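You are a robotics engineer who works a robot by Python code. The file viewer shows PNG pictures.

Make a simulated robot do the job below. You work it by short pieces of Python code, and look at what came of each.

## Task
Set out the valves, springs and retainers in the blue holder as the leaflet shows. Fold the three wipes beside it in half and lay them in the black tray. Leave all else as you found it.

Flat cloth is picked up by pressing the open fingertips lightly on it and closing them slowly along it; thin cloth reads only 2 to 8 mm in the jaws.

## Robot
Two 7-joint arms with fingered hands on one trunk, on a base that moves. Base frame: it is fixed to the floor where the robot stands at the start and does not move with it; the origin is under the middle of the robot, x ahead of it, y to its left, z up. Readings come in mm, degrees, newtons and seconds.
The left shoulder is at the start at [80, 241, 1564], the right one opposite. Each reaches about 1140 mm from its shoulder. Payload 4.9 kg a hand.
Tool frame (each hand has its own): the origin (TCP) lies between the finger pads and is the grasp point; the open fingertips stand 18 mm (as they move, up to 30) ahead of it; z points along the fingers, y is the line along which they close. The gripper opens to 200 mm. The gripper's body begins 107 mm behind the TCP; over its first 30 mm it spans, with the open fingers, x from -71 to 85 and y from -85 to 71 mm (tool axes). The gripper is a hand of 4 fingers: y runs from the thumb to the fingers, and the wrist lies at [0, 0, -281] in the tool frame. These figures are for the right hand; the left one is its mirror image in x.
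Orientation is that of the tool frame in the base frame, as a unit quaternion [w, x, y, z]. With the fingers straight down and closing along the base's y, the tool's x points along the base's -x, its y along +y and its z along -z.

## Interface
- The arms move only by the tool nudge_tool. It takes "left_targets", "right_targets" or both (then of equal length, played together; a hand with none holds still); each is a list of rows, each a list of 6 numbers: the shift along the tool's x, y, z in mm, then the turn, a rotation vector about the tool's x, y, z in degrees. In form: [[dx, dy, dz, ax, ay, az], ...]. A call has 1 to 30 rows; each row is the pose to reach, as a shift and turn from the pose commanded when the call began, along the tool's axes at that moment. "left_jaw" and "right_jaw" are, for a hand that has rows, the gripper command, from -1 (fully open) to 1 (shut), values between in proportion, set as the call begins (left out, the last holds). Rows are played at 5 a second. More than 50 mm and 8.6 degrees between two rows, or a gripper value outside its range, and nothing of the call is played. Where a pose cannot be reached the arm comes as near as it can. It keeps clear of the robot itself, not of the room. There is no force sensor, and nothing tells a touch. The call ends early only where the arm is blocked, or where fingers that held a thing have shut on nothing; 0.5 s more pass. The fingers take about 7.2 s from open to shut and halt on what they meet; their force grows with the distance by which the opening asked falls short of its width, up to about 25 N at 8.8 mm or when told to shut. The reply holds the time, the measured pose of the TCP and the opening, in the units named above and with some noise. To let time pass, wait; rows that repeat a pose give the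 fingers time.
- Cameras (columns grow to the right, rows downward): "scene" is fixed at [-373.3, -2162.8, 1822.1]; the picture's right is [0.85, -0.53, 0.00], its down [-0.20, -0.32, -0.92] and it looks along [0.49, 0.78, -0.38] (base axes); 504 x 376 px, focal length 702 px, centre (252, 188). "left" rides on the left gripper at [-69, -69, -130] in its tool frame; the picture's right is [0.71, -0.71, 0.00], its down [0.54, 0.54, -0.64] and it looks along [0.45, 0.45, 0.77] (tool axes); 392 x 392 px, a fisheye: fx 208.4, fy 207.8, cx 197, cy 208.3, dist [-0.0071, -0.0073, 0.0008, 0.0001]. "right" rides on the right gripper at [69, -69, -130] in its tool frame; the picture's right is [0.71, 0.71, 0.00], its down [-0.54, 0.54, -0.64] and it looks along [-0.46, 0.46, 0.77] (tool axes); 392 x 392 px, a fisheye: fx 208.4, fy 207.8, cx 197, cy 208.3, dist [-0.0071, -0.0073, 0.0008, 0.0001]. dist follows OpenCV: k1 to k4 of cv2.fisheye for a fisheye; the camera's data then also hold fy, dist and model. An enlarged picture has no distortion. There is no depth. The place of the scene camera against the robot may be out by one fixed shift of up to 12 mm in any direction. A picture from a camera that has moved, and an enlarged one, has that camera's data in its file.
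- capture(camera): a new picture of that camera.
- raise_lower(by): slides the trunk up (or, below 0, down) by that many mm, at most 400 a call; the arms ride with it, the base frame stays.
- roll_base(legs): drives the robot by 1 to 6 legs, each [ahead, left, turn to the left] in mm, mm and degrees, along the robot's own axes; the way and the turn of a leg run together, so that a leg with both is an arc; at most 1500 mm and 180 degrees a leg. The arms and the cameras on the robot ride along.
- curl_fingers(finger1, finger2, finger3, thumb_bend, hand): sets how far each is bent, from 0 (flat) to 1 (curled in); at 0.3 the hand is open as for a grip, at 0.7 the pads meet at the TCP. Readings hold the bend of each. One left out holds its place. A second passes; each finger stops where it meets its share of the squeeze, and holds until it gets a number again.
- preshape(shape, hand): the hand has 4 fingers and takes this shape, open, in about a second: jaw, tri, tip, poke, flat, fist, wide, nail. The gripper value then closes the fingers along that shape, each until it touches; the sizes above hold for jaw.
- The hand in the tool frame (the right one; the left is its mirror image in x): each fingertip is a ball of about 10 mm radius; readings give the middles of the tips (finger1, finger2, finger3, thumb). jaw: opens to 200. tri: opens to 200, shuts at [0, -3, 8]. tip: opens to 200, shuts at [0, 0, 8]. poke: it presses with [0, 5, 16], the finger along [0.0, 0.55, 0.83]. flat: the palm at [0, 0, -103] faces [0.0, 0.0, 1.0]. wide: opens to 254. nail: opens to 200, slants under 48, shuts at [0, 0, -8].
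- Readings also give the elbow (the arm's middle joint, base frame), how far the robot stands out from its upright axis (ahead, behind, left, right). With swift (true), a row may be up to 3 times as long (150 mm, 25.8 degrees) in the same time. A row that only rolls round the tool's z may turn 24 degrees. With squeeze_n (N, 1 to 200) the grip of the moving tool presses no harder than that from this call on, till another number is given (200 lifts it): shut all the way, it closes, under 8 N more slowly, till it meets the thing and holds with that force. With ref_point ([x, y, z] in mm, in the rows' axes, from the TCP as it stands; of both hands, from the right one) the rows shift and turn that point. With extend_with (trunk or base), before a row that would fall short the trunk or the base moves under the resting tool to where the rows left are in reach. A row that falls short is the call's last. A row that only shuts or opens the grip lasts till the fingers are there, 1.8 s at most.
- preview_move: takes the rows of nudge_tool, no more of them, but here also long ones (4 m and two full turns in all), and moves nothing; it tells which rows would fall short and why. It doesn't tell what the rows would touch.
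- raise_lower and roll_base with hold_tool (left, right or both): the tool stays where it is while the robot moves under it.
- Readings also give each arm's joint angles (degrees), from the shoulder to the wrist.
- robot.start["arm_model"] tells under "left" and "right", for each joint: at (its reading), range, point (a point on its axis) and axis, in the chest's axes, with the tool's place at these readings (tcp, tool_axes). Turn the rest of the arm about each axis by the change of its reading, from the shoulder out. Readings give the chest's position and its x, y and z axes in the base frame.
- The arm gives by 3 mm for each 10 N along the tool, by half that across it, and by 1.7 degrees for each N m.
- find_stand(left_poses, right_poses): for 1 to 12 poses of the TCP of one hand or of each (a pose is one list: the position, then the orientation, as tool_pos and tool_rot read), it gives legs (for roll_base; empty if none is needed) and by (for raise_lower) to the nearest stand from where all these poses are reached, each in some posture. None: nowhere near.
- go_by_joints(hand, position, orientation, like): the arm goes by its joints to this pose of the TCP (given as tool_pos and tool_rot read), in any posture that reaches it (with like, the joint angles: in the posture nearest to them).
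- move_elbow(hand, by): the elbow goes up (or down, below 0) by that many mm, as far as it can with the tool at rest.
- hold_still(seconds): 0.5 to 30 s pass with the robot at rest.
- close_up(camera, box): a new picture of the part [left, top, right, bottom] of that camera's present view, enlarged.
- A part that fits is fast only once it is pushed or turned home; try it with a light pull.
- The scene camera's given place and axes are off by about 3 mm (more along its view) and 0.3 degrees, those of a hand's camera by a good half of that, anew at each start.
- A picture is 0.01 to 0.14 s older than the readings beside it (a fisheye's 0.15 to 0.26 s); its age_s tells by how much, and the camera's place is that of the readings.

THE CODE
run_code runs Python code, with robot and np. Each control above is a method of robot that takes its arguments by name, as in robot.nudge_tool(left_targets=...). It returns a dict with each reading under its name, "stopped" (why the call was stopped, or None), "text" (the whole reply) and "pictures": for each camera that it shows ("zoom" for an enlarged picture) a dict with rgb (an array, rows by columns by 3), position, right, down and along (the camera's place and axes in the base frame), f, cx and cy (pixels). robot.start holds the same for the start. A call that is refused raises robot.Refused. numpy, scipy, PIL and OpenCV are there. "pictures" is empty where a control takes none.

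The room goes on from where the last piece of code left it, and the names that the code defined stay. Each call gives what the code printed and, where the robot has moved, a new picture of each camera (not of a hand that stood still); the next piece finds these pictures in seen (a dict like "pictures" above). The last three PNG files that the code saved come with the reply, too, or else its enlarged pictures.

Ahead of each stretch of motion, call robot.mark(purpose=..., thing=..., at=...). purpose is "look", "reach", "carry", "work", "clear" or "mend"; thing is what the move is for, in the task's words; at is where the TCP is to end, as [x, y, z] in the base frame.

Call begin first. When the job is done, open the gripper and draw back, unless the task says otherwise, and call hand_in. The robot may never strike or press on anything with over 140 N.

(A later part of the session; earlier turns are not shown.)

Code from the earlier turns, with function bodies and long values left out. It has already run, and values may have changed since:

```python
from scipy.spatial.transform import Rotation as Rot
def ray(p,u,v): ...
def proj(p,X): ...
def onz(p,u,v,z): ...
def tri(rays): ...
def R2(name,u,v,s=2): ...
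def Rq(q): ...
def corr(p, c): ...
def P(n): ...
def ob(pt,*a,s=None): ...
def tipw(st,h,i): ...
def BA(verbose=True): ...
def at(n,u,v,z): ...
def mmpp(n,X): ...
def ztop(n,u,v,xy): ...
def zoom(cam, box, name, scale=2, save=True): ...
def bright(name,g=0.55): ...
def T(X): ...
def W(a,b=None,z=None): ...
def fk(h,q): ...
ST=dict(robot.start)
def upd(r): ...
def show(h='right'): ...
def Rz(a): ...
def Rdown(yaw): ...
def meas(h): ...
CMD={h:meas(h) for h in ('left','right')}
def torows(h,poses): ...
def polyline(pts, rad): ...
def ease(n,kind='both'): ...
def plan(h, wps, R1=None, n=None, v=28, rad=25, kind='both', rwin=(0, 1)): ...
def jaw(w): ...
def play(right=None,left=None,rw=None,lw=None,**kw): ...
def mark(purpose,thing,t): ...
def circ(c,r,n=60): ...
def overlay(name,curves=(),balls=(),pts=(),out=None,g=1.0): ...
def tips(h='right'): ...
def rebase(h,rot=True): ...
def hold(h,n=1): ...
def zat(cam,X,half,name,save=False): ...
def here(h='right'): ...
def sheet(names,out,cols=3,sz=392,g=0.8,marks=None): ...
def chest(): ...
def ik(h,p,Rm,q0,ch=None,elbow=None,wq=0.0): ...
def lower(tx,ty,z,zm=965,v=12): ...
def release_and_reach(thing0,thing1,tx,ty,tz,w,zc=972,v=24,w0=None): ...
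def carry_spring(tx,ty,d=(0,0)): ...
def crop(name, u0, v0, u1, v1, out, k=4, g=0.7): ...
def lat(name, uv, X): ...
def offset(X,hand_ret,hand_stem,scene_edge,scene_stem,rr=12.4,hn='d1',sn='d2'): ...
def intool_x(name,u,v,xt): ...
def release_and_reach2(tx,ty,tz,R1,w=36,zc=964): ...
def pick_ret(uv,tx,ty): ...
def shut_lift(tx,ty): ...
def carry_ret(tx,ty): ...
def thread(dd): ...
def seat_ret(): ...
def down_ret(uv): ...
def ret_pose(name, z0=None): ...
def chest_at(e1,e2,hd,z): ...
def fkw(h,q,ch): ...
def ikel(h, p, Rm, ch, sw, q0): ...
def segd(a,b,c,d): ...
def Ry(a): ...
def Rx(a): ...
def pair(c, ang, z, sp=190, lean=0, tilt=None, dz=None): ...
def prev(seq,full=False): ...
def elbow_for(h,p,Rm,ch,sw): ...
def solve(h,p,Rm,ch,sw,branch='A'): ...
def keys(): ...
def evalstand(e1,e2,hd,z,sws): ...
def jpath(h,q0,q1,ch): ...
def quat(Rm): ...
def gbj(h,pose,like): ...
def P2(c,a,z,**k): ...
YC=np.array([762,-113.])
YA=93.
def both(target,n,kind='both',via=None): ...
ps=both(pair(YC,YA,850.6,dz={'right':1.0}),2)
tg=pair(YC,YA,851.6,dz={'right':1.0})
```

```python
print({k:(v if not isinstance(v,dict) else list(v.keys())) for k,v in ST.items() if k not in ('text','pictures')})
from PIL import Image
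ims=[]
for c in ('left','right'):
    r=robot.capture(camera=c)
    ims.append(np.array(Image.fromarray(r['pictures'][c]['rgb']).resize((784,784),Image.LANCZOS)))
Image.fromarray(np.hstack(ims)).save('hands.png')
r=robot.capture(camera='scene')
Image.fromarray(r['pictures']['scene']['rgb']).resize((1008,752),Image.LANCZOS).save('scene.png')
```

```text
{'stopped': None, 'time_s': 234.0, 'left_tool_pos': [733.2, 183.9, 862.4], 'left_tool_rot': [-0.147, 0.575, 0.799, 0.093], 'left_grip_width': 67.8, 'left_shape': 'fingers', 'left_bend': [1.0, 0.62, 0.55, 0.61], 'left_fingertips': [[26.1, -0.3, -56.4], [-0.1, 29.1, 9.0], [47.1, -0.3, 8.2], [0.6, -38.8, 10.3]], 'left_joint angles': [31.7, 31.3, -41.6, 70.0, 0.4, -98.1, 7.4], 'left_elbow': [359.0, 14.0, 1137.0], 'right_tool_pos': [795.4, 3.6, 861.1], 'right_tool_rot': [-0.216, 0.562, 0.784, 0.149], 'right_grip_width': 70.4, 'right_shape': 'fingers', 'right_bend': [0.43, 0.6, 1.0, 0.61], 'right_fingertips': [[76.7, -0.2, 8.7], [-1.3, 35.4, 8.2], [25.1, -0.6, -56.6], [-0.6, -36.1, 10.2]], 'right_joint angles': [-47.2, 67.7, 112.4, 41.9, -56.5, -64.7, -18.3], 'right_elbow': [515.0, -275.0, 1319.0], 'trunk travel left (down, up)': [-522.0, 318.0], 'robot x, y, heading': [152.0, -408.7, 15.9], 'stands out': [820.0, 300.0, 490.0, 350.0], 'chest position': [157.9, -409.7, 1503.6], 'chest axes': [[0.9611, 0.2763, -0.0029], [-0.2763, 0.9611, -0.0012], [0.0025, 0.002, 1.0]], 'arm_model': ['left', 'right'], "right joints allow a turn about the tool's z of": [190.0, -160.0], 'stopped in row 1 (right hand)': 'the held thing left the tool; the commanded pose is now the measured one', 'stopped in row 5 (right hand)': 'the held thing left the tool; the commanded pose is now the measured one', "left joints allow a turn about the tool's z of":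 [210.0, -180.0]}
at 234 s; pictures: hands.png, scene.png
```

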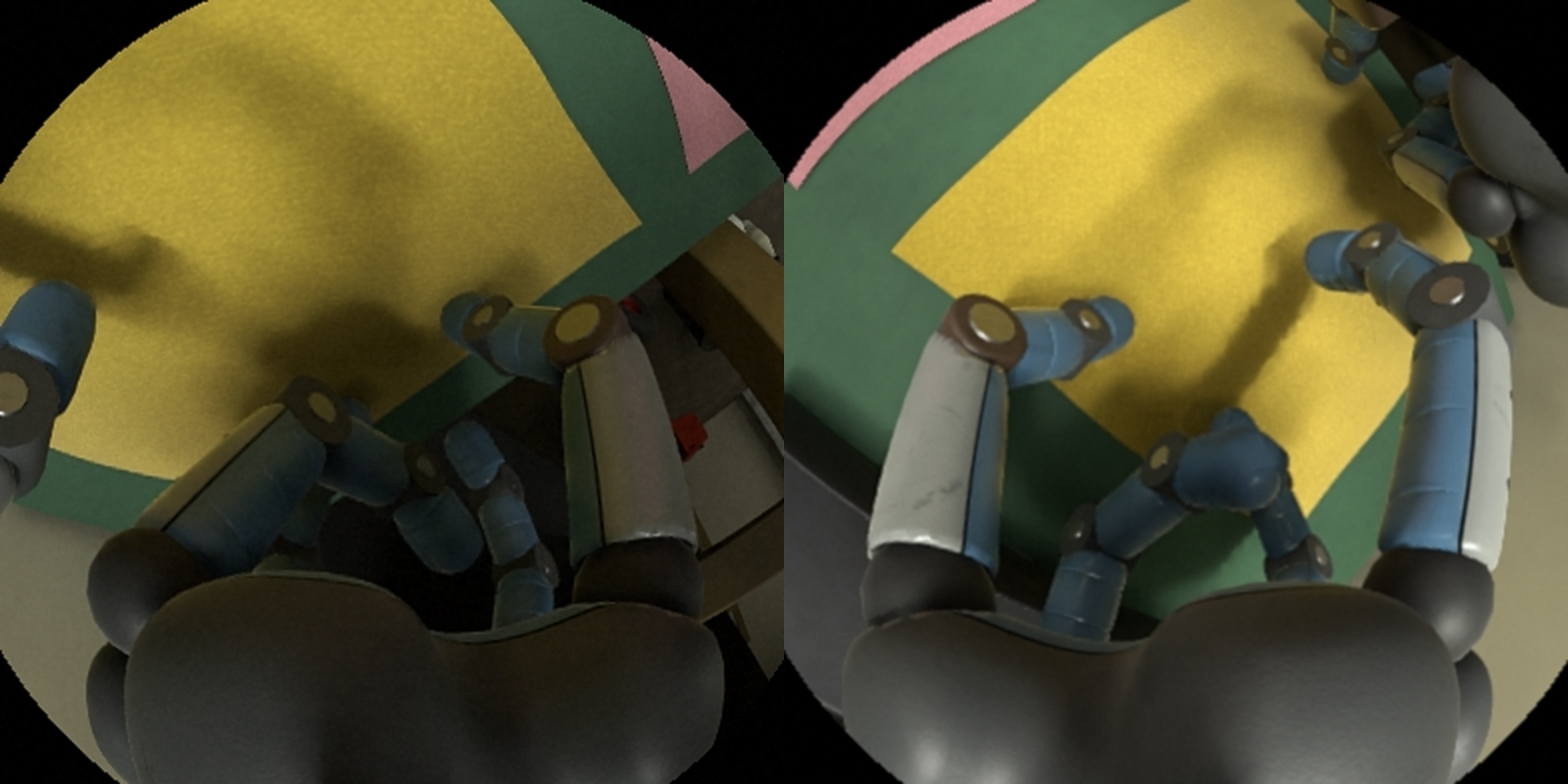

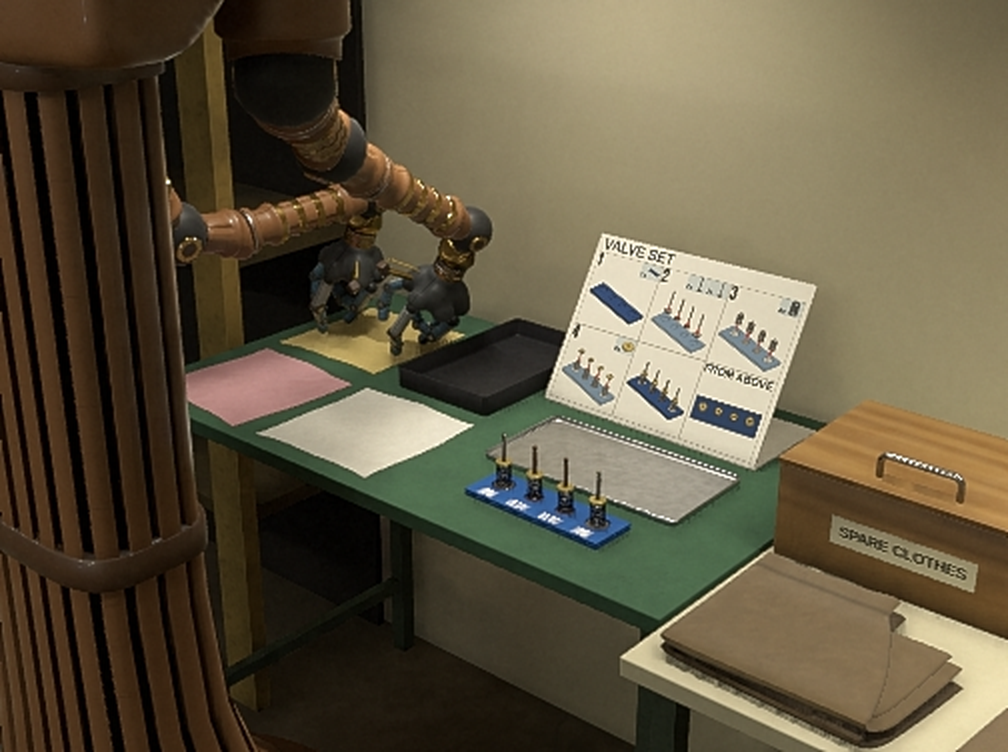

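```python
for h in ('left','right'):
    p,Rm=meas(h)
    tp=np.array(ST[h+'_fingertips'])
    print(h,'err',T(p-CMD[h][0]),np.degrees(Rot.from_matrix(CMD[h][1].T@Rm).as_rotvec()).round(2))
    for i in (1,3):
        nominal=CMD[h][0]+CMD[h][1]@np.array([0,39 if i==1 else -39,8])
        print('  tip',i,T(p+Rm@tp[i]),'start',T(nominal))
ims=[]
for h in ('left','right'):
    p,Rm=meas(h)
    z=zat(h,p+Rm@np.array([0,0,18]),70,'z'+h)
    ims.append(np.array(Image.fromarray(z['rgb']).resize((784,784),Image.LANCZOS)))
Image.fromarray(np.hstack(ims)).save('hands.png')
z=zat('scene',W(762,-113,845),35,'zs',save=True)
```

```text
left err [-1.6 -1.2  3.3] [1.1 0.  0.4]
  tip 1 [784.3 -17.5 853.3] start [796.  -16.1 851.6]
  tip 3 [716.4 -20.  853.7] start [718.1 -20.2 851.6]
right err [-0.7 -0.6  1.6] [0.5 0.4 0.2]
  tip 1 [ 801.6 -207.5  853. ] start [ 805.9 -205.8  852.6]
  tip 3 [ 730.1 -209.8  852.3] start [ 728.  -209.9  852.6]
at 234 s; pictures: hands.png, zs.png
```

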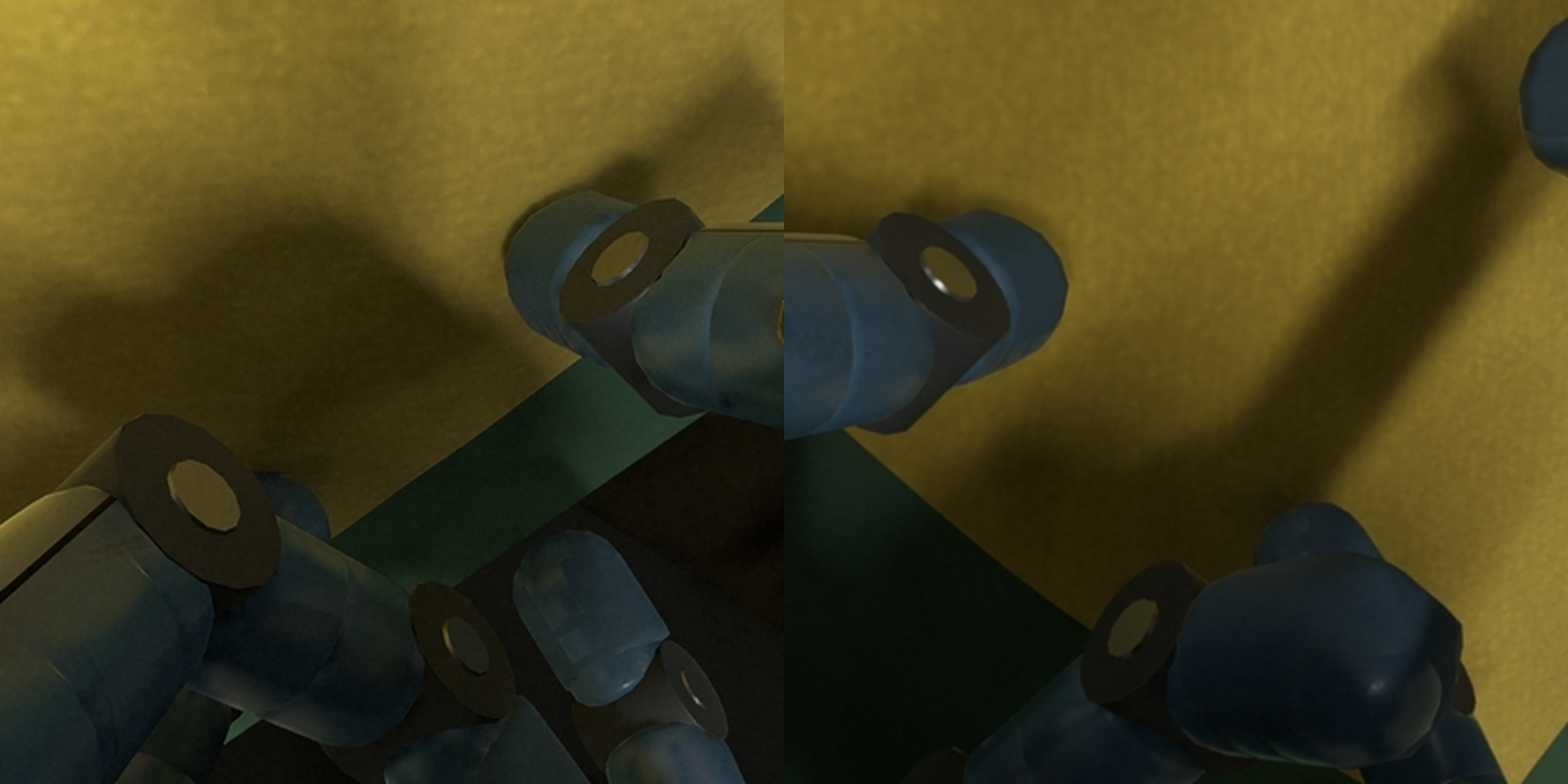

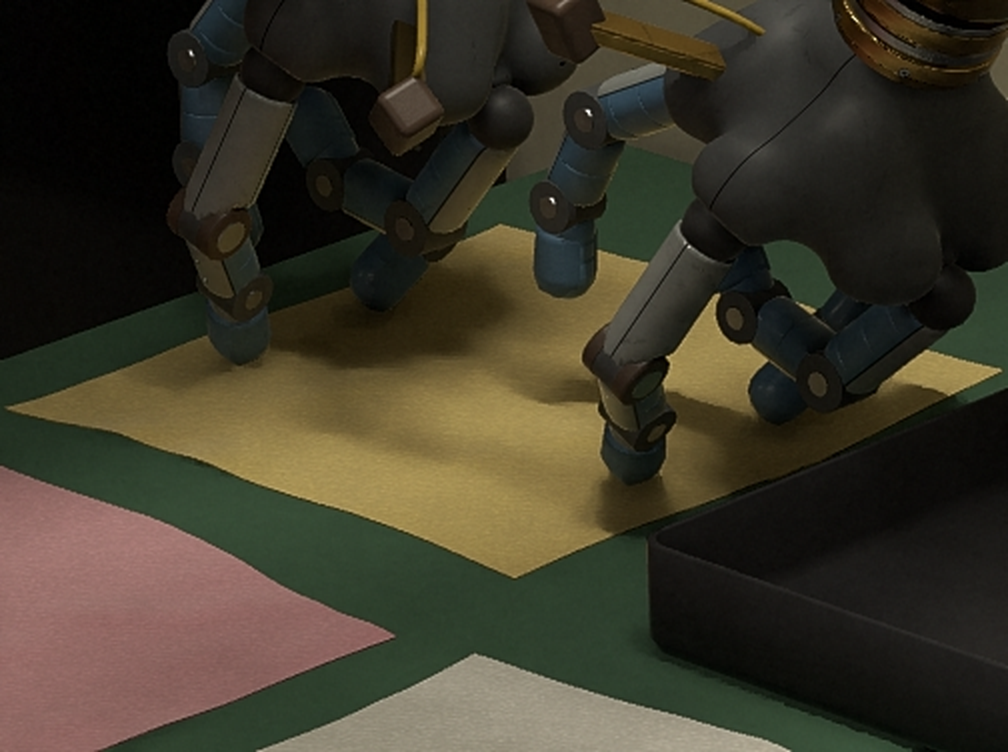

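```python
def st2():
    for h in ('left','right'):
        p,Rm=meas(h); tp=np.array(ST[h+'_fingertips'])
        print(' ',h,'t',ST['time_s'],'err',T(p-CMD[h][0]),np.degrees(Rot.from_matrix(CMD[h][1].T@Rm).as_rotvec()).round(1).tolist(),'bend',ST[h+'_bend'],'f2',tp[1].tolist(),'th',tp[3].tolist(),'z',T(p+Rm@tp[1])[2],T(p+Rm@tp[3])[2])
def look2(name='hands',half=70):
    ims=[]
    for h in ('left','right'):
        p,Rm=meas(h)
        z=zat(h,p+Rm@np.array([0,0,18]),half,'z'+h)
        ims.append(np.array(Image.fromarray(z['rgb']).resize((700,700),Image.LANCZOS)))
    Image.fromarray(np.hstack(ims)).save(name+'.png')
mark('reach','yellow wipe',(762,-113,860))
for h in ('left','right'): upd(robot.curl_fingers(hand=h,finger2=0.585,thumb_bend=0.585))
st2()
g=pair(YC,YA,852.6,dz={'right':1.1})
play(right=[g['right']]*2,left=[g['left']]*2)
st2()
for h in ('left','right'): upd(robot.curl_fingers(hand=h,finger2=0.63,thumb_bend=0.63))
st2()
look2()
z=zat('scene',W(762,-113,845),35,'zs',save=True)
```

```text
left t 236.6 err [-1.1 -1.4  3. ] [1.0, -0.1, 0.3] bend [1.0, 0.58, 0.55, 0.58] f2 [0.1, 40.4, 8.2] th [0.2, -46.5, 11.5] z 853.6539861481726 852.2444847539952
  right t 236.6 err [-0.3  0.4  1.9] [0.2, 0.4, 0.1] bend [0.43, 0.58, 1.0, 0.61] f2 [-1.5, 39.4, 9.1] th [0.1, -37.3, 9.7] z 852.6424013884538 853.2232312778439
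right t 237.5 T [ 767.6 -212.   860.5] err [ 0.4 -0.1 -0.1] rot err [0.23, 0.1, -0.11] grip 73.5
left t 237.5 T [756.6 -22.3 862.3] err [-0.5 -1.5  2.2] rot err [-0.44, 1.0, 0.03] grip 72.1
  left t 237.5 err [-0.5 -1.5  2.2] [1.0, -0.1, 0.3] bend [1.0, 0.58, 0.55, 0.58] f2 [-0.3, 40.3, 8.5] th [-0.1, -47.2, 12.5] z 853.4377237429916 851.4156367743032
  right t 237.5 err [ 0.4 -0.1 -0.1] [-0.0, 0.2, 0.1] bend [0.43, 0.57, 1.0, 0.57] f2 [0.2, 41.0, 8.1] th [-0.3, -43.0, 8.5] z 853.5880636968288 853.0222478750551
  left t 239.7 err [-2.  -1.1  2.6] [1.2, -0.1, 0.4] bend [1.0, 0.63, 0.55, 0.61] f2 [-0.2, 26.9, 7.1] th [-0.1, -39.8, 11.9] z 855.365969938915 852.3600255830504
  right t 239.7 err [ 0.5  0.1 -0.2] [-0.1, 0.3, -0.1] bend [0.43, 0.66, 1.0, 0.63] f2 [-2.0, 21.5, 5.8] th [-0.1, -26.6, 7.5] z 854.4246677901925 853.8232989678355
at 240 s; pictures: scene, right, hands.png, zs.png
```

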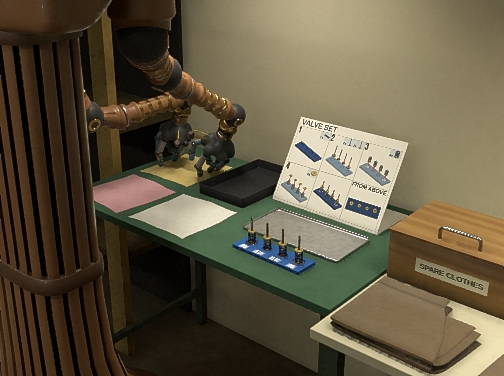

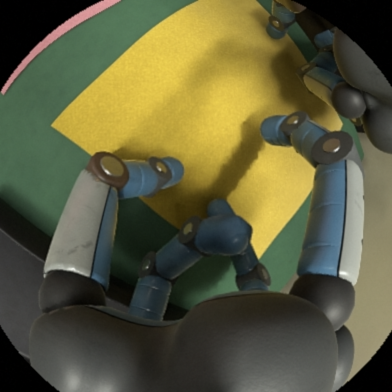

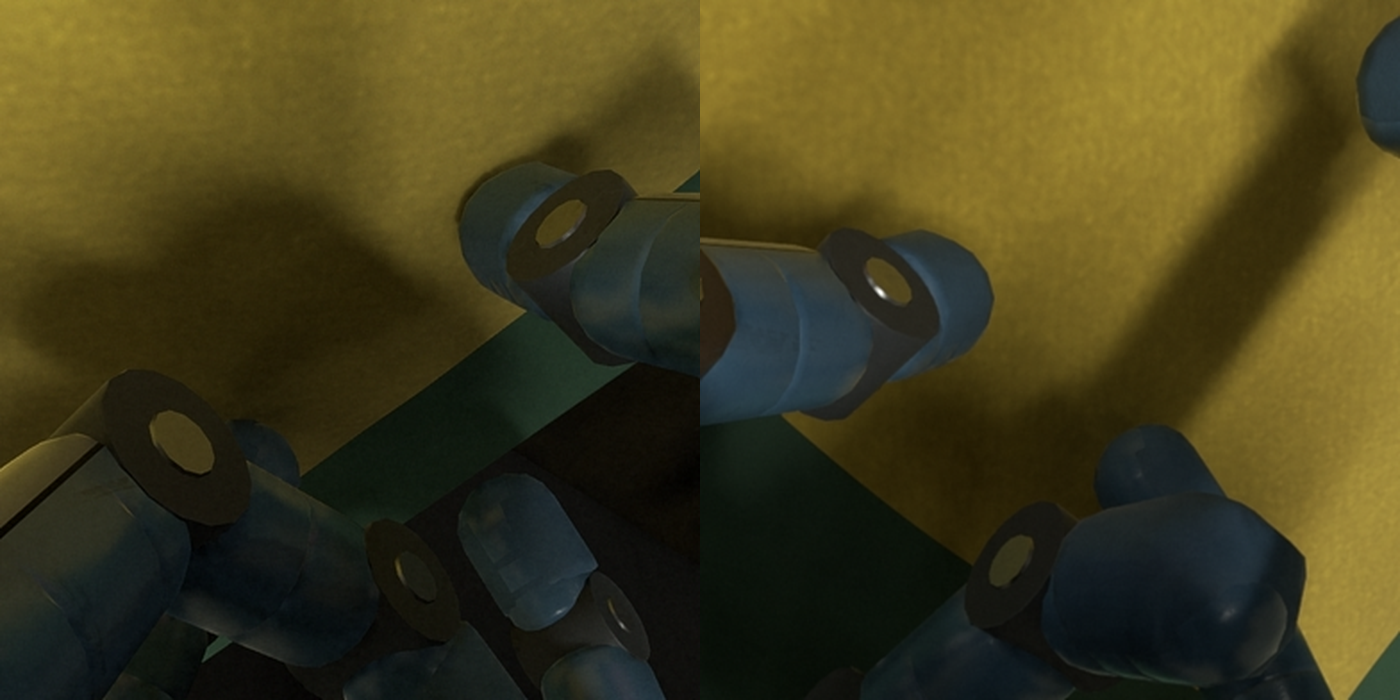

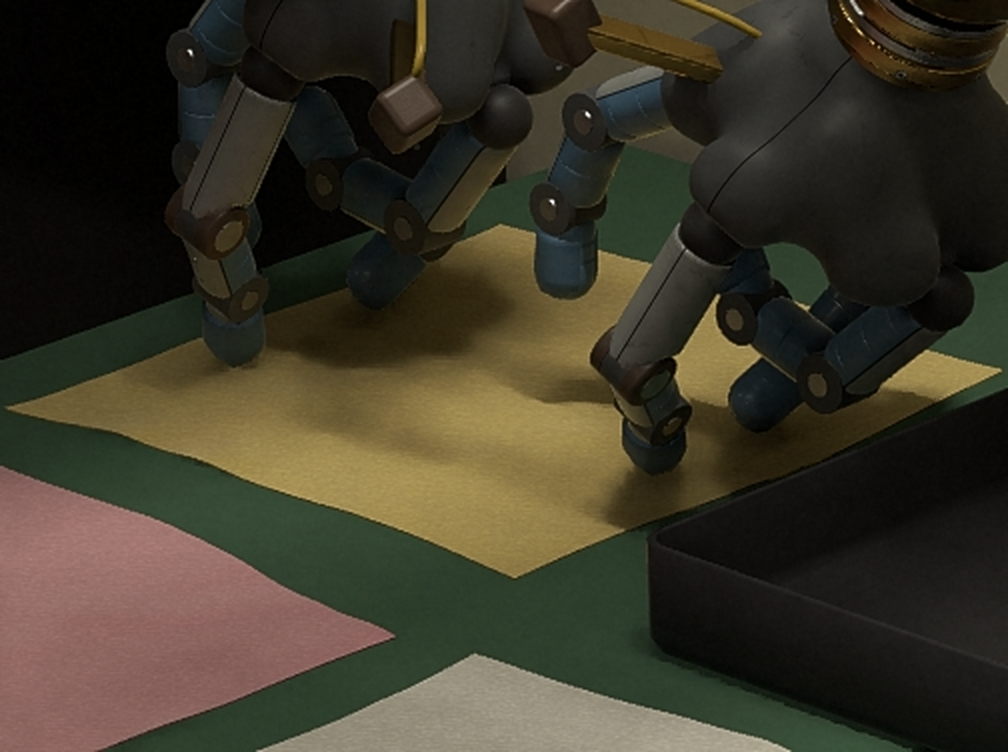

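```python
mark('mend','yellow wipe',(762,-113,860))
g=pair(YC,YA,856.0,dz={'right':0.0})
play(right=[g['right']],left=[g['left']])
for h in ('left','right'): upd(robot.curl_fingers(hand=h,finger2=0.43,thumb_bend=0.43))
st2()
zz={'left':856.0,'right':856.0}; done={'left':False,'right':False}
base={h:float(T(meas(h)[0]-CMD[h][0])[2]) for h in zz}
print(base)
def setz(c,ang,zz,**kw):
    g=pair(c,ang,0,dz=zz,**kw); 
    a={h+'_targets':torows(h,[g[h]]) for h in zz}
    r=upd(robot.nudge_tool(**a))
    for h in zz: CMD[h]=g[h]
    return r
zz={'left':853.5,'right':854.0}
for k in range(6):
    setz(YC,YA,zz); print(zz); st2()
    for h in zz:
        e=T(meas(h)[0]-CMD[h][0])[2]
        if e>0.55: done[h]=True
        if not done[h]: zz[h]-=1.0
    if all(done.values()): break
```

```text
right t 240.4 T [ 768.8 -211.6  862.2] err [ 1.6  0.2 -0.7] rot err [0.23, 0.1, -0.11] grip 66.9
left t 240.4 T [757.4 -21.7 862.4] err [ 0.3 -0.9 -1.1] rot err [-0.28, 0.47, -0.07] grip 64.7
  left t 243.0 err [ 0.1 -0.9 -1.1] [0.2, -0.2, 0.2] bend [1.0, 0.43, 0.55, 0.43] f2 [-0.1, 77.2, 8.0] th [-0.2, -77.1, 7.7] z 854.5514205139023 855.3781296142084
  right t 243.0 err [ 1.3  0.3 -0.5] [-0.0, 0.2, 0.1] bend [0.43, 0.52, 1.0, 0.44] f2 [-0.3, 53.8, 10.4] th [-0.1, -73.8, 9.3] z 853.2445061535121 854.3434914216949
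{'left': -1.1175409662872653, 'right': -0.5282032302754942}
{'left': 853.5, 'right': 854.0}
  left t 243.7 err [ 0.5 -0.7 -0.7] [0.1, -0.1, 0.2] bend [1.0, 0.43, 0.55, 0.43] f2 [-0.1, 77.2, 8.0] th [-0.2, -77.1, 7.7] z 852.5779153748203 853.1575302896733
  right t 243.7 err [ 1.3  0.3 -0. ] [-0.1, 0.3, 0.1] bend [0.43, 0.46, 1.0, 0.43] f2 [0.4, 70.4, 8.6] th [-0.2, -77.2, 7.9] z 853.7614981529593 853.8870357147857
{'left': 852.5, 'right': 853.0}
  left t 244.4 err [ 0.1 -0.5 -0. ] [-0.1, -0.1, 0.1] bend [1.0, 0.43, 0.55, 0.43] f2 [-0.1, 77.2, 8.0] th [-0.2, -77.1, 7.7] z 852.5111267446364 852.6233315687242
  right t 244.4 err [ 1.4 -0.1 -0.4] [-0.2, 0.4, -0.1] bend [0.43, 0.43, 1.0, 0.43] f2 [1.2, 76.5, 7.8] th [-0.2, -77.2, 7.9] z 853.6439400676907 852.3135382306299
{'left': 851.5, 'right': 852.0}
  left t 245.1 err [ 0.3 -1.1  1.2] [-0.3, 0.0, 0.0] bend [1.0, 0.43, 0.55, 0.43] f2 [-0.2, 77.2, 8.6] th [-0.2, -77.1, 7.7] z 852.3663634044725 852.5822277017261
  right t 245.1 err [1.1 0.4 0.5] [-0.3, 0.3, -0.1] bend [0.43, 0.43, 1.0, 0.43] f2 [0.0, 77.0, 7.6] th [-0.2, -77.2, 7.9] z 853.3172880678383 852.0040596033439
{'left': 851.5, 'right': 851.0}
  left t 245.8 err [ 0.4 -0.6  0.3] [0.0, -0.0, -0.1] bend [1.0, 0.43, 0.55, 0.43] f2 [-1.0, 78.2, 7.2] th [-0.2, -77.1, 7.7] z 852.2084426986876 851.9782790606512
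  right t 245.8 err [1.2 0.7 0.9] [-0.4, 0.4, -0.3] bend [0.43, 0.43, 1.0, 0.44] f2 [0.0, 77.0, 7.6] th [0.2, -78.3, 8.6] z 852.8766627025524 850.8453905419367
at 246 s; pictures: scene, right, left
```

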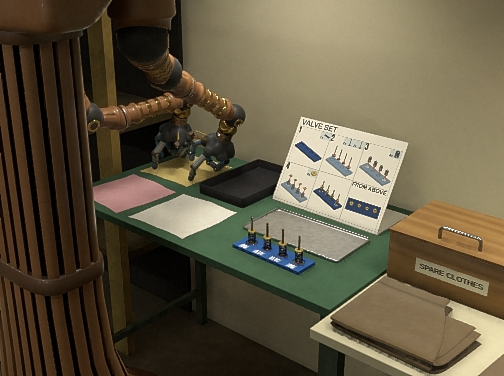

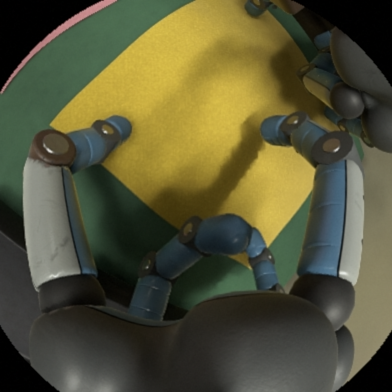

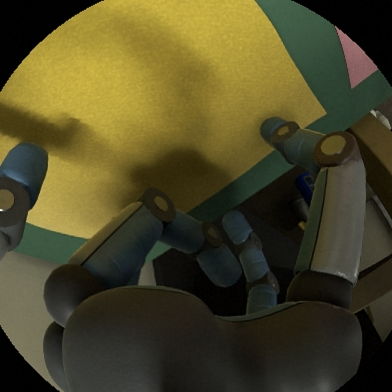

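```python
mark('work','yellow wipe',(762,-113,860))
for h in ('left','right'): upd(robot.curl_fingers(hand=h,finger2=0.48,thumb_bend=0.48))
st2()
look2(half=120)
z=zat('scene',W(762,-113,845),35,'zs',save=True)
```

```text
left t 248.4 err [ 1.5 -1.4  1.1] [-0.5, -0.1, 0.1] bend [1.0, 0.45, 0.55, 0.48] f2 [0.1, 72.0, 7.8] th [0.1, -64.3, 7.8] z 853.3537449337072 852.3047436993058
  right t 248.4 err [ 2.7 -0.1  1.8] [-0.3, 0.5, -0.1] bend [0.43, 0.45, 1.0, 0.47] f2 [-0.5, 72.3, 8.4] th [0.3, -68.8, 8.7] z 852.5495943345917 852.0256584246235
at 248 s; pictures: scene, right, left, hands.png, zs.png
```

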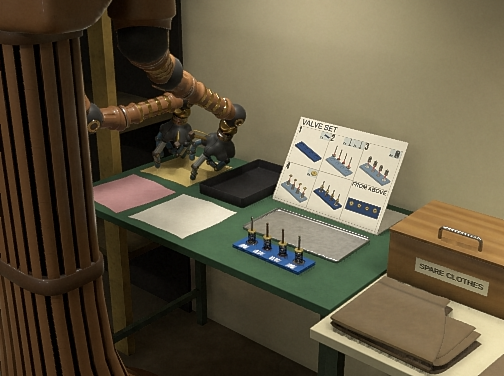

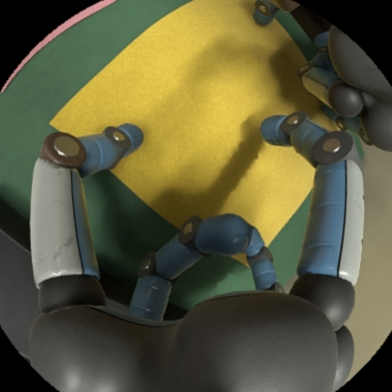

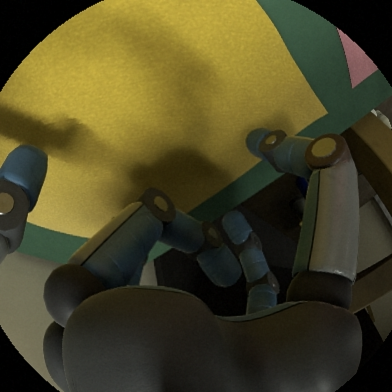

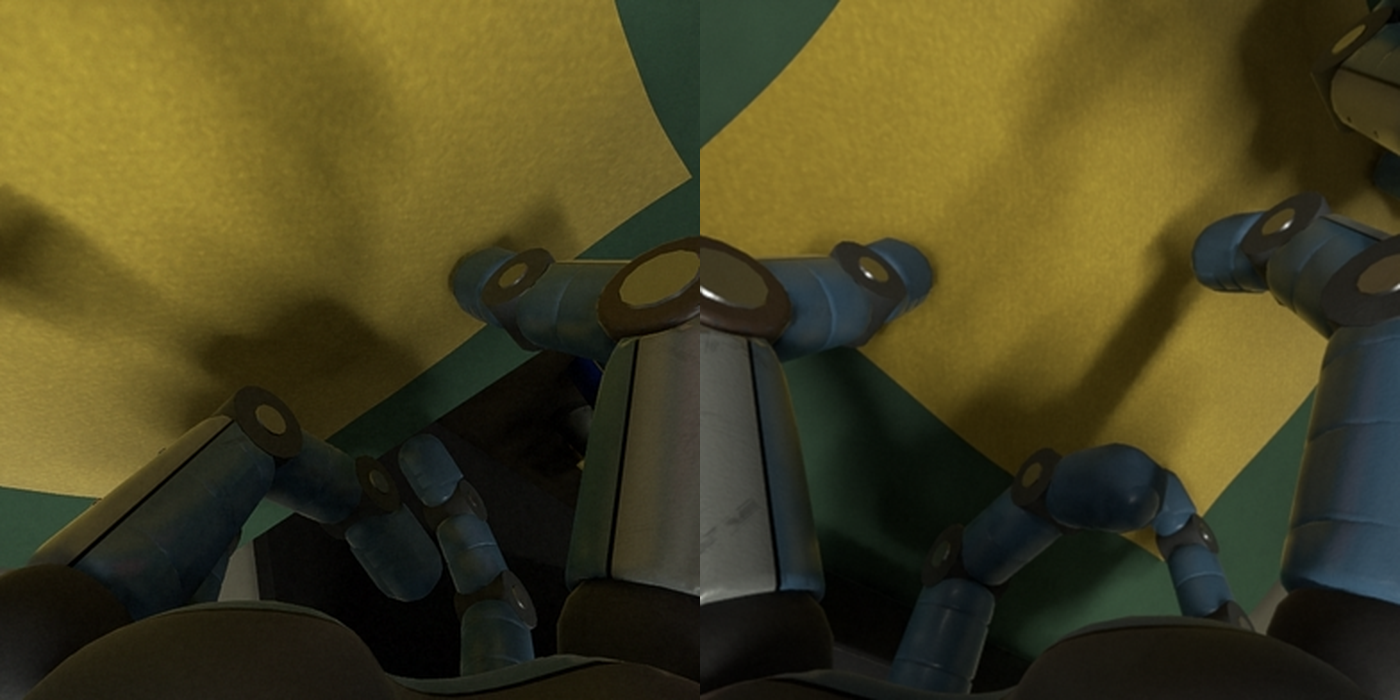

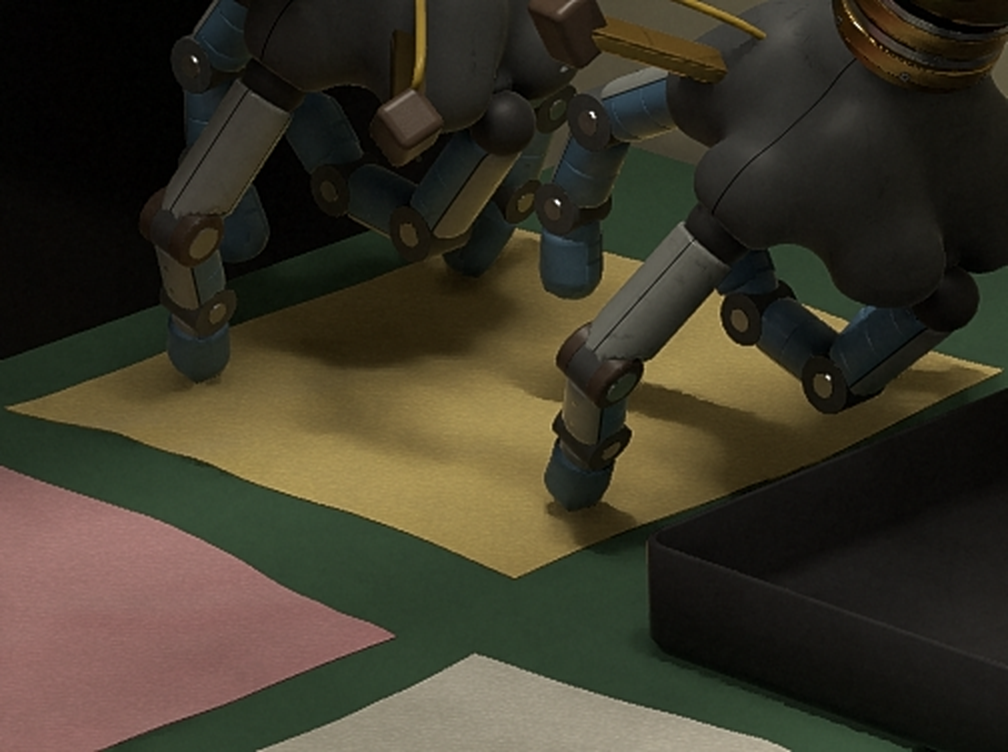

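```python
ims=[]
pl,Rl=meas('left'); pr,Rr=meas('right')
thl=pl+Rl@np.array(ST['left_fingertips'][3]); thr=pr+Rr@np.array(ST['right_fingertips'][3])
f2l=pl+Rl@np.array(ST['left_fingertips'][1]); f2r=pr+Rr@np.array(ST['right_fingertips'][1])
for cam,X in (('right',thl),('right',thr),('left',thl),('left',f2r)):
    try:
        z=zat(cam,X-np.array([0,0,8]),28,'zz')
        im=Image.fromarray(z['rgb']).resize((700,700),Image.LANCZOS)
        ims.append(np.clip(np.array(im).astype(float)*1.5,0,255).astype(np.uint8))
    except Exception as e: print(e); ims.append(np.zeros((700,700,3),np.uint8))
Image.fromarray(np.vstack([np.hstack(ims[:2]),np.hstack(ims[2:])])).save('hands.png')
z=zat('scene',(thl+thr)/2,20,'zs',save=True)
print(robot.start['text'][:3000])
```

```text
time_s: 0.0
left_tool_pos: [496.1, -36.0, 986.4]
left_tool_rot: [0.0, 0.0, 1.0, 0.001]
left_grip_width: 199.9
left_shape: jaw
left_bend: [0.3, 0.3, 0.3, 0.3]
left_fingertips: [[-110.0, 0.1, 8.1], [0.2, 110.4, 8.6], [110.5, 0.2, 8.1], [0.3, -110.6, 8.2]]
left_joint angles: [-97.3, 44.3, 96.4, 107.2, -44.4, -97.8, 80.7]
left_elbow: [82.0, -71.0, 1241.0]
right_tool_pos: [376.5, -524.5, 965.5]
right_tool_rot: [0.0, 0.0, 1.0, 0.0]
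right_grip_width: 199.9
right_shape: jaw
right_bend: [0.3, 0.3, 0.3, 0.3]
right_fingertips: [[108.9, 0.0, 8.0], [-0.5, 109.4, 8.4], [-108.6, 0.0, 8.2], [0.3, -109.2, 8.2]]
right_joint angles: [-58.4, -42.6, 69.1, 118.0, 39.5, -97.5, -87.9]
right_elbow: [-40.0, -510.0, 1225.0]
trunk travel left (down, up): [-582.0, 258.0]
robot x, y, heading: [5.0, -4.6, 0.1]
stands out: [620.0, 300.0, 340.0, 640.0]
chest position: [2.8, -4.6, 1564.1]
chest axes: [[1.0, 0.0001, -0.0018], [0.0, 1.0, 0.0029], [0.0018, -0.0029, 1.0]]
at 248 s; pictures: hands.png, zs.png
```

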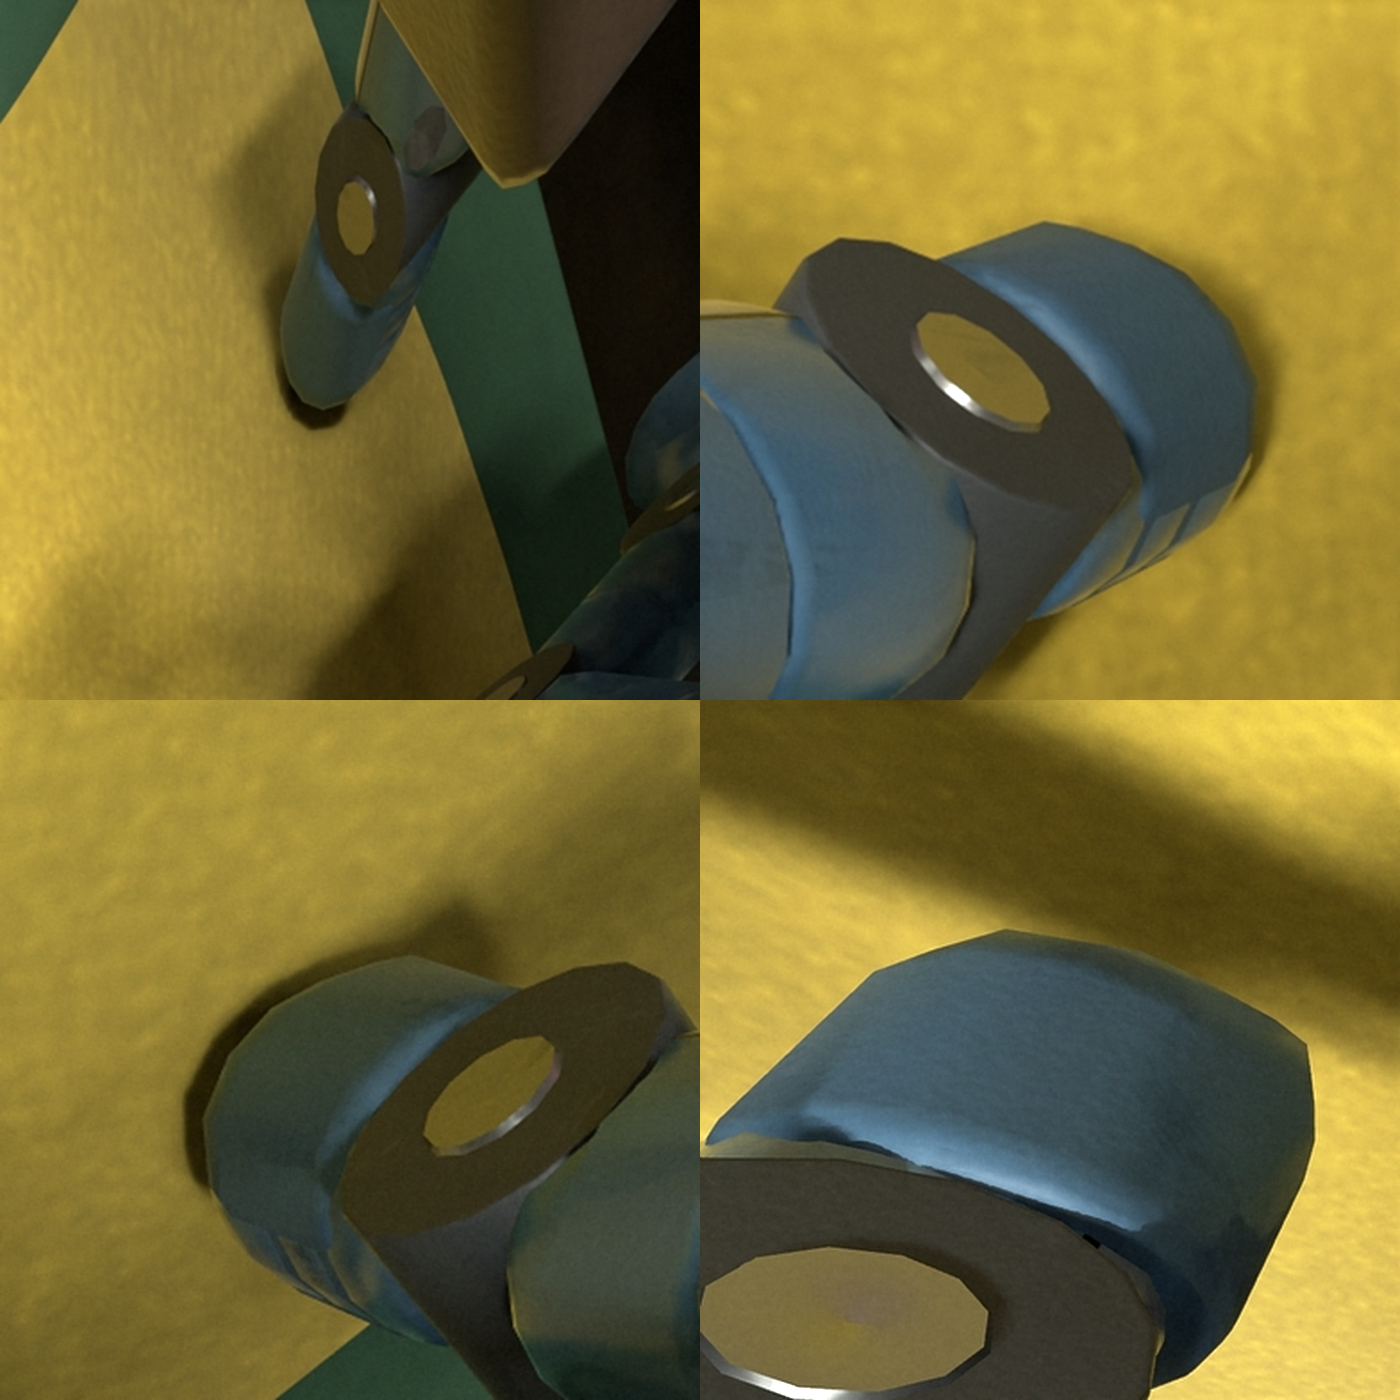

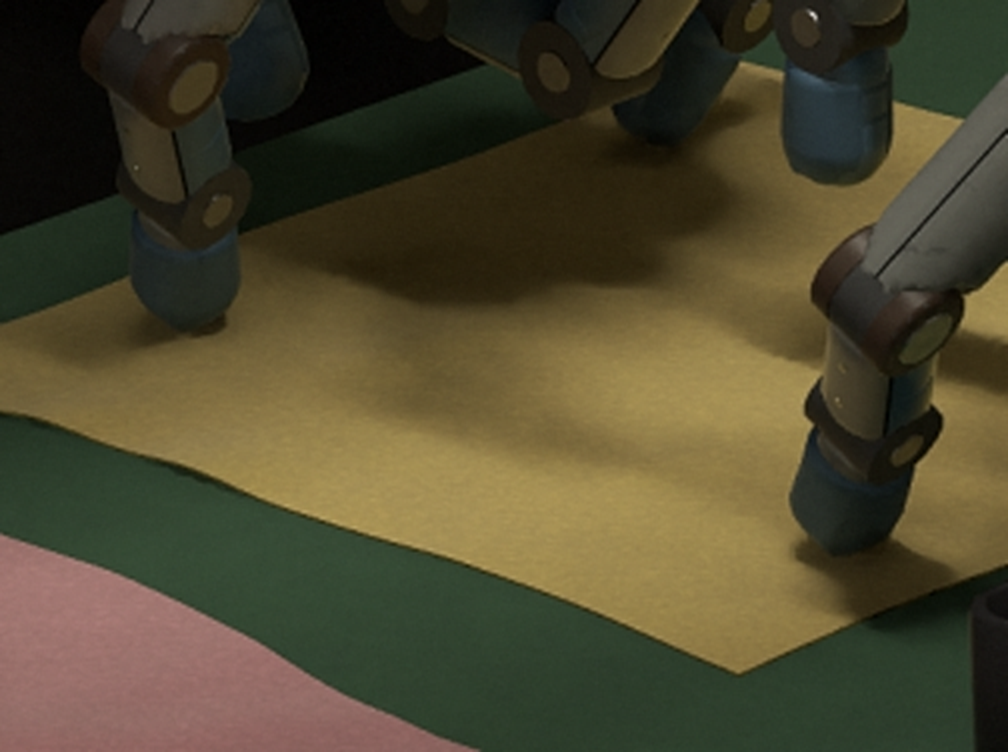

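```python
def setg(c,ang,zz,ln,n=1,**kw):
    g={h:pair(c,ang,zz[h],lean=ln[h])[h] for h in zz}
    a={h+'_targets':torows(h,[g[h]]*n) for h in zz}; a.update(kw)
    r=upd(robot.nudge_tool(**a))
    for h in zz: CMD[h]=g[h]
    return r
ln={'left':0.5,'right':0.6}; zz={'left':851.5,'right':851.2}
setg(YC,YA,zz,ln,squeeze_n=200); st2()
for h in ('left','right'): upd(robot.curl_fingers(hand=h,finger2=0.52))
st2()
z=zat('scene',W(762,-113,845),35,'zs',save=True)
```

```text
left t 249.1 err [ 1.  -0.8  1. ] [-0.1, -0.2, 0.2] bend [1.0, 0.46, 0.55, 0.47] f2 [0.6, 70.8, 7.3] th [-0.3, -65.6, 8.2] z 853.9615360774237 851.6030353625739
  right t 249.1 err [2.1 0.  1.7] [-0.1, 0.4, 0.1] bend [0.43, 0.45, 1.0, 0.49] f2 [-1.2, 72.7, 8.2] th [0.4, -62.2, 7.4] z 852.878750981697 852.9694965518206
  left t 251.7 err [-0.1 -0.6 -0.7] [0.1, 0.1, 0.2] bend [1.0, 0.54, 0.55, 0.43] f2 [-0.1, 52.6, 5.8] th [0.2, -69.3, 6.0] z 853.1173210706756 852.3400507254782
  right t 251.7 err [ 1.1 -0.1  0.5] [0.2, 0.5, 0.2] bend [0.43, 0.52, 1.0, 0.46] f2 [0.5, 55.3, 7.0] th [0.6, -68.0, 7.4] z 853.0824567845526 852.2021189251493
at 252 s; pictures: scene, zs.png
```

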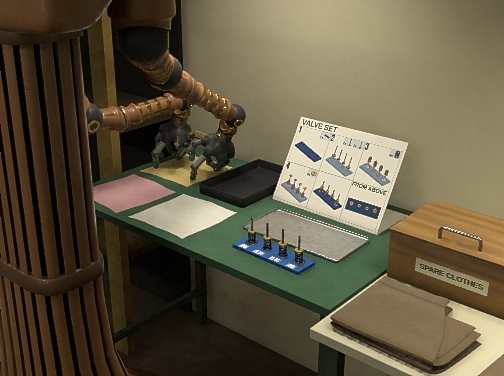

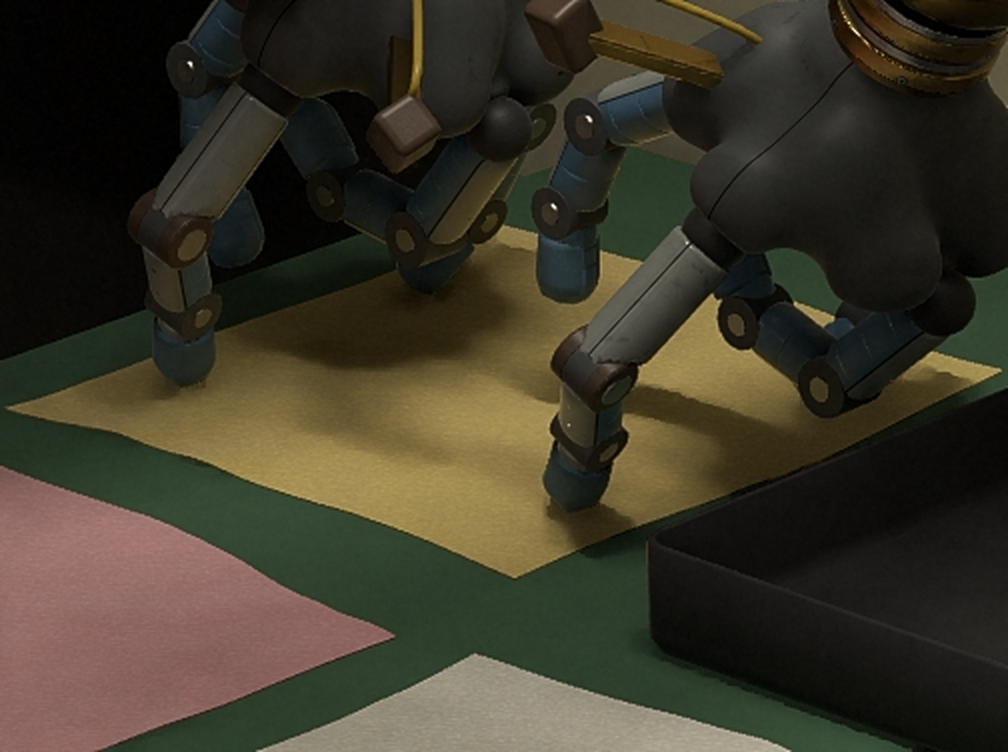

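```python
mark('mend','yellow wipe',(754,-113,860))
z0=zat('scene',W(762,-113,845),35,'zs0')
ln={'left':2.2,'right':2.0}; zz={'left':851.3,'right':851.5}
setg(YC,YA,zz,ln); st2()
for d in (4,8):
    setg((YC[0]-d,YC[1]),YA,zz,ln); st2()
z1=zat('scene',W(762,-113,845),35,'zs',save=True)
def diffimg(a,b,name):
    d=np.abs(a['rgb'].astype(float)-b['rgb'].astype(float))*4
    Image.fromarray(np.clip(d,0,255).astype(np.uint8)).resize((1008,752),Image.LANCZOS).save(name+'.png')
diffimg(z0,z1,'diff')
```

```text
left t 252.4 err [-3.2 -0.9  3. ] [1.4, 0.2, 0.5] bend [1.0, 0.53, 0.55, 0.51] f2 [0.0, 51.7, 5.9] th [-0.4, -58.4, 8.6] z 856.9045096067749 852.8670182231092
  right t 252.4 err [-0.8 -0.3  1.3] [0.2, 0.5, 0.3] bend [0.43, 0.53, 1.0, 0.46] f2 [1.1, 53.5, 6.0] th [0.3, -65.9, 5.7] z 856.6256447934534 853.0590256099304
  left t 253.1 err [ 0.5 -1.2  1.6] [0.2, 0.1, 0.1] bend [1.0, 0.53, 0.55, 0.42] f2 [0.0, 51.7, 5.9] th [-0.2, -74.2, 6.2] z 856.6901542307212 851.8936162979627
  right t 253.1 err [ 1.  -0.5  0.7] [0.5, 0.5, 0.4] bend [0.43, 0.53, 1.0, 0.46] f2 [1.1, 53.5, 6.0] th [0.0, -63.9, 5.9] z 855.7947688581495 852.4608296846367
  left t 253.7 err [-0.1 -1.9  3.1] [0.9, 0.0, 0.1] bend [1.0, 0.53, 0.55, 0.47] f2 [0.0, 51.7, 5.9] th [-0.3, -68.7, 9.0] z 857.5187834294703 851.7993512622668
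  right t 253.7 err [ 1.3 -0.8  0.6] [0.1, 0.5, 0.4] bend [0.43, 0.53, 1.0, 0.47] f2 [1.1, 53.5, 6.0] th [0.1, -60.8, 6.4] z 855.9417414186819 851.7716283608413
at 254 s; pictures: scene, right, left, zs.png, diff.png
```

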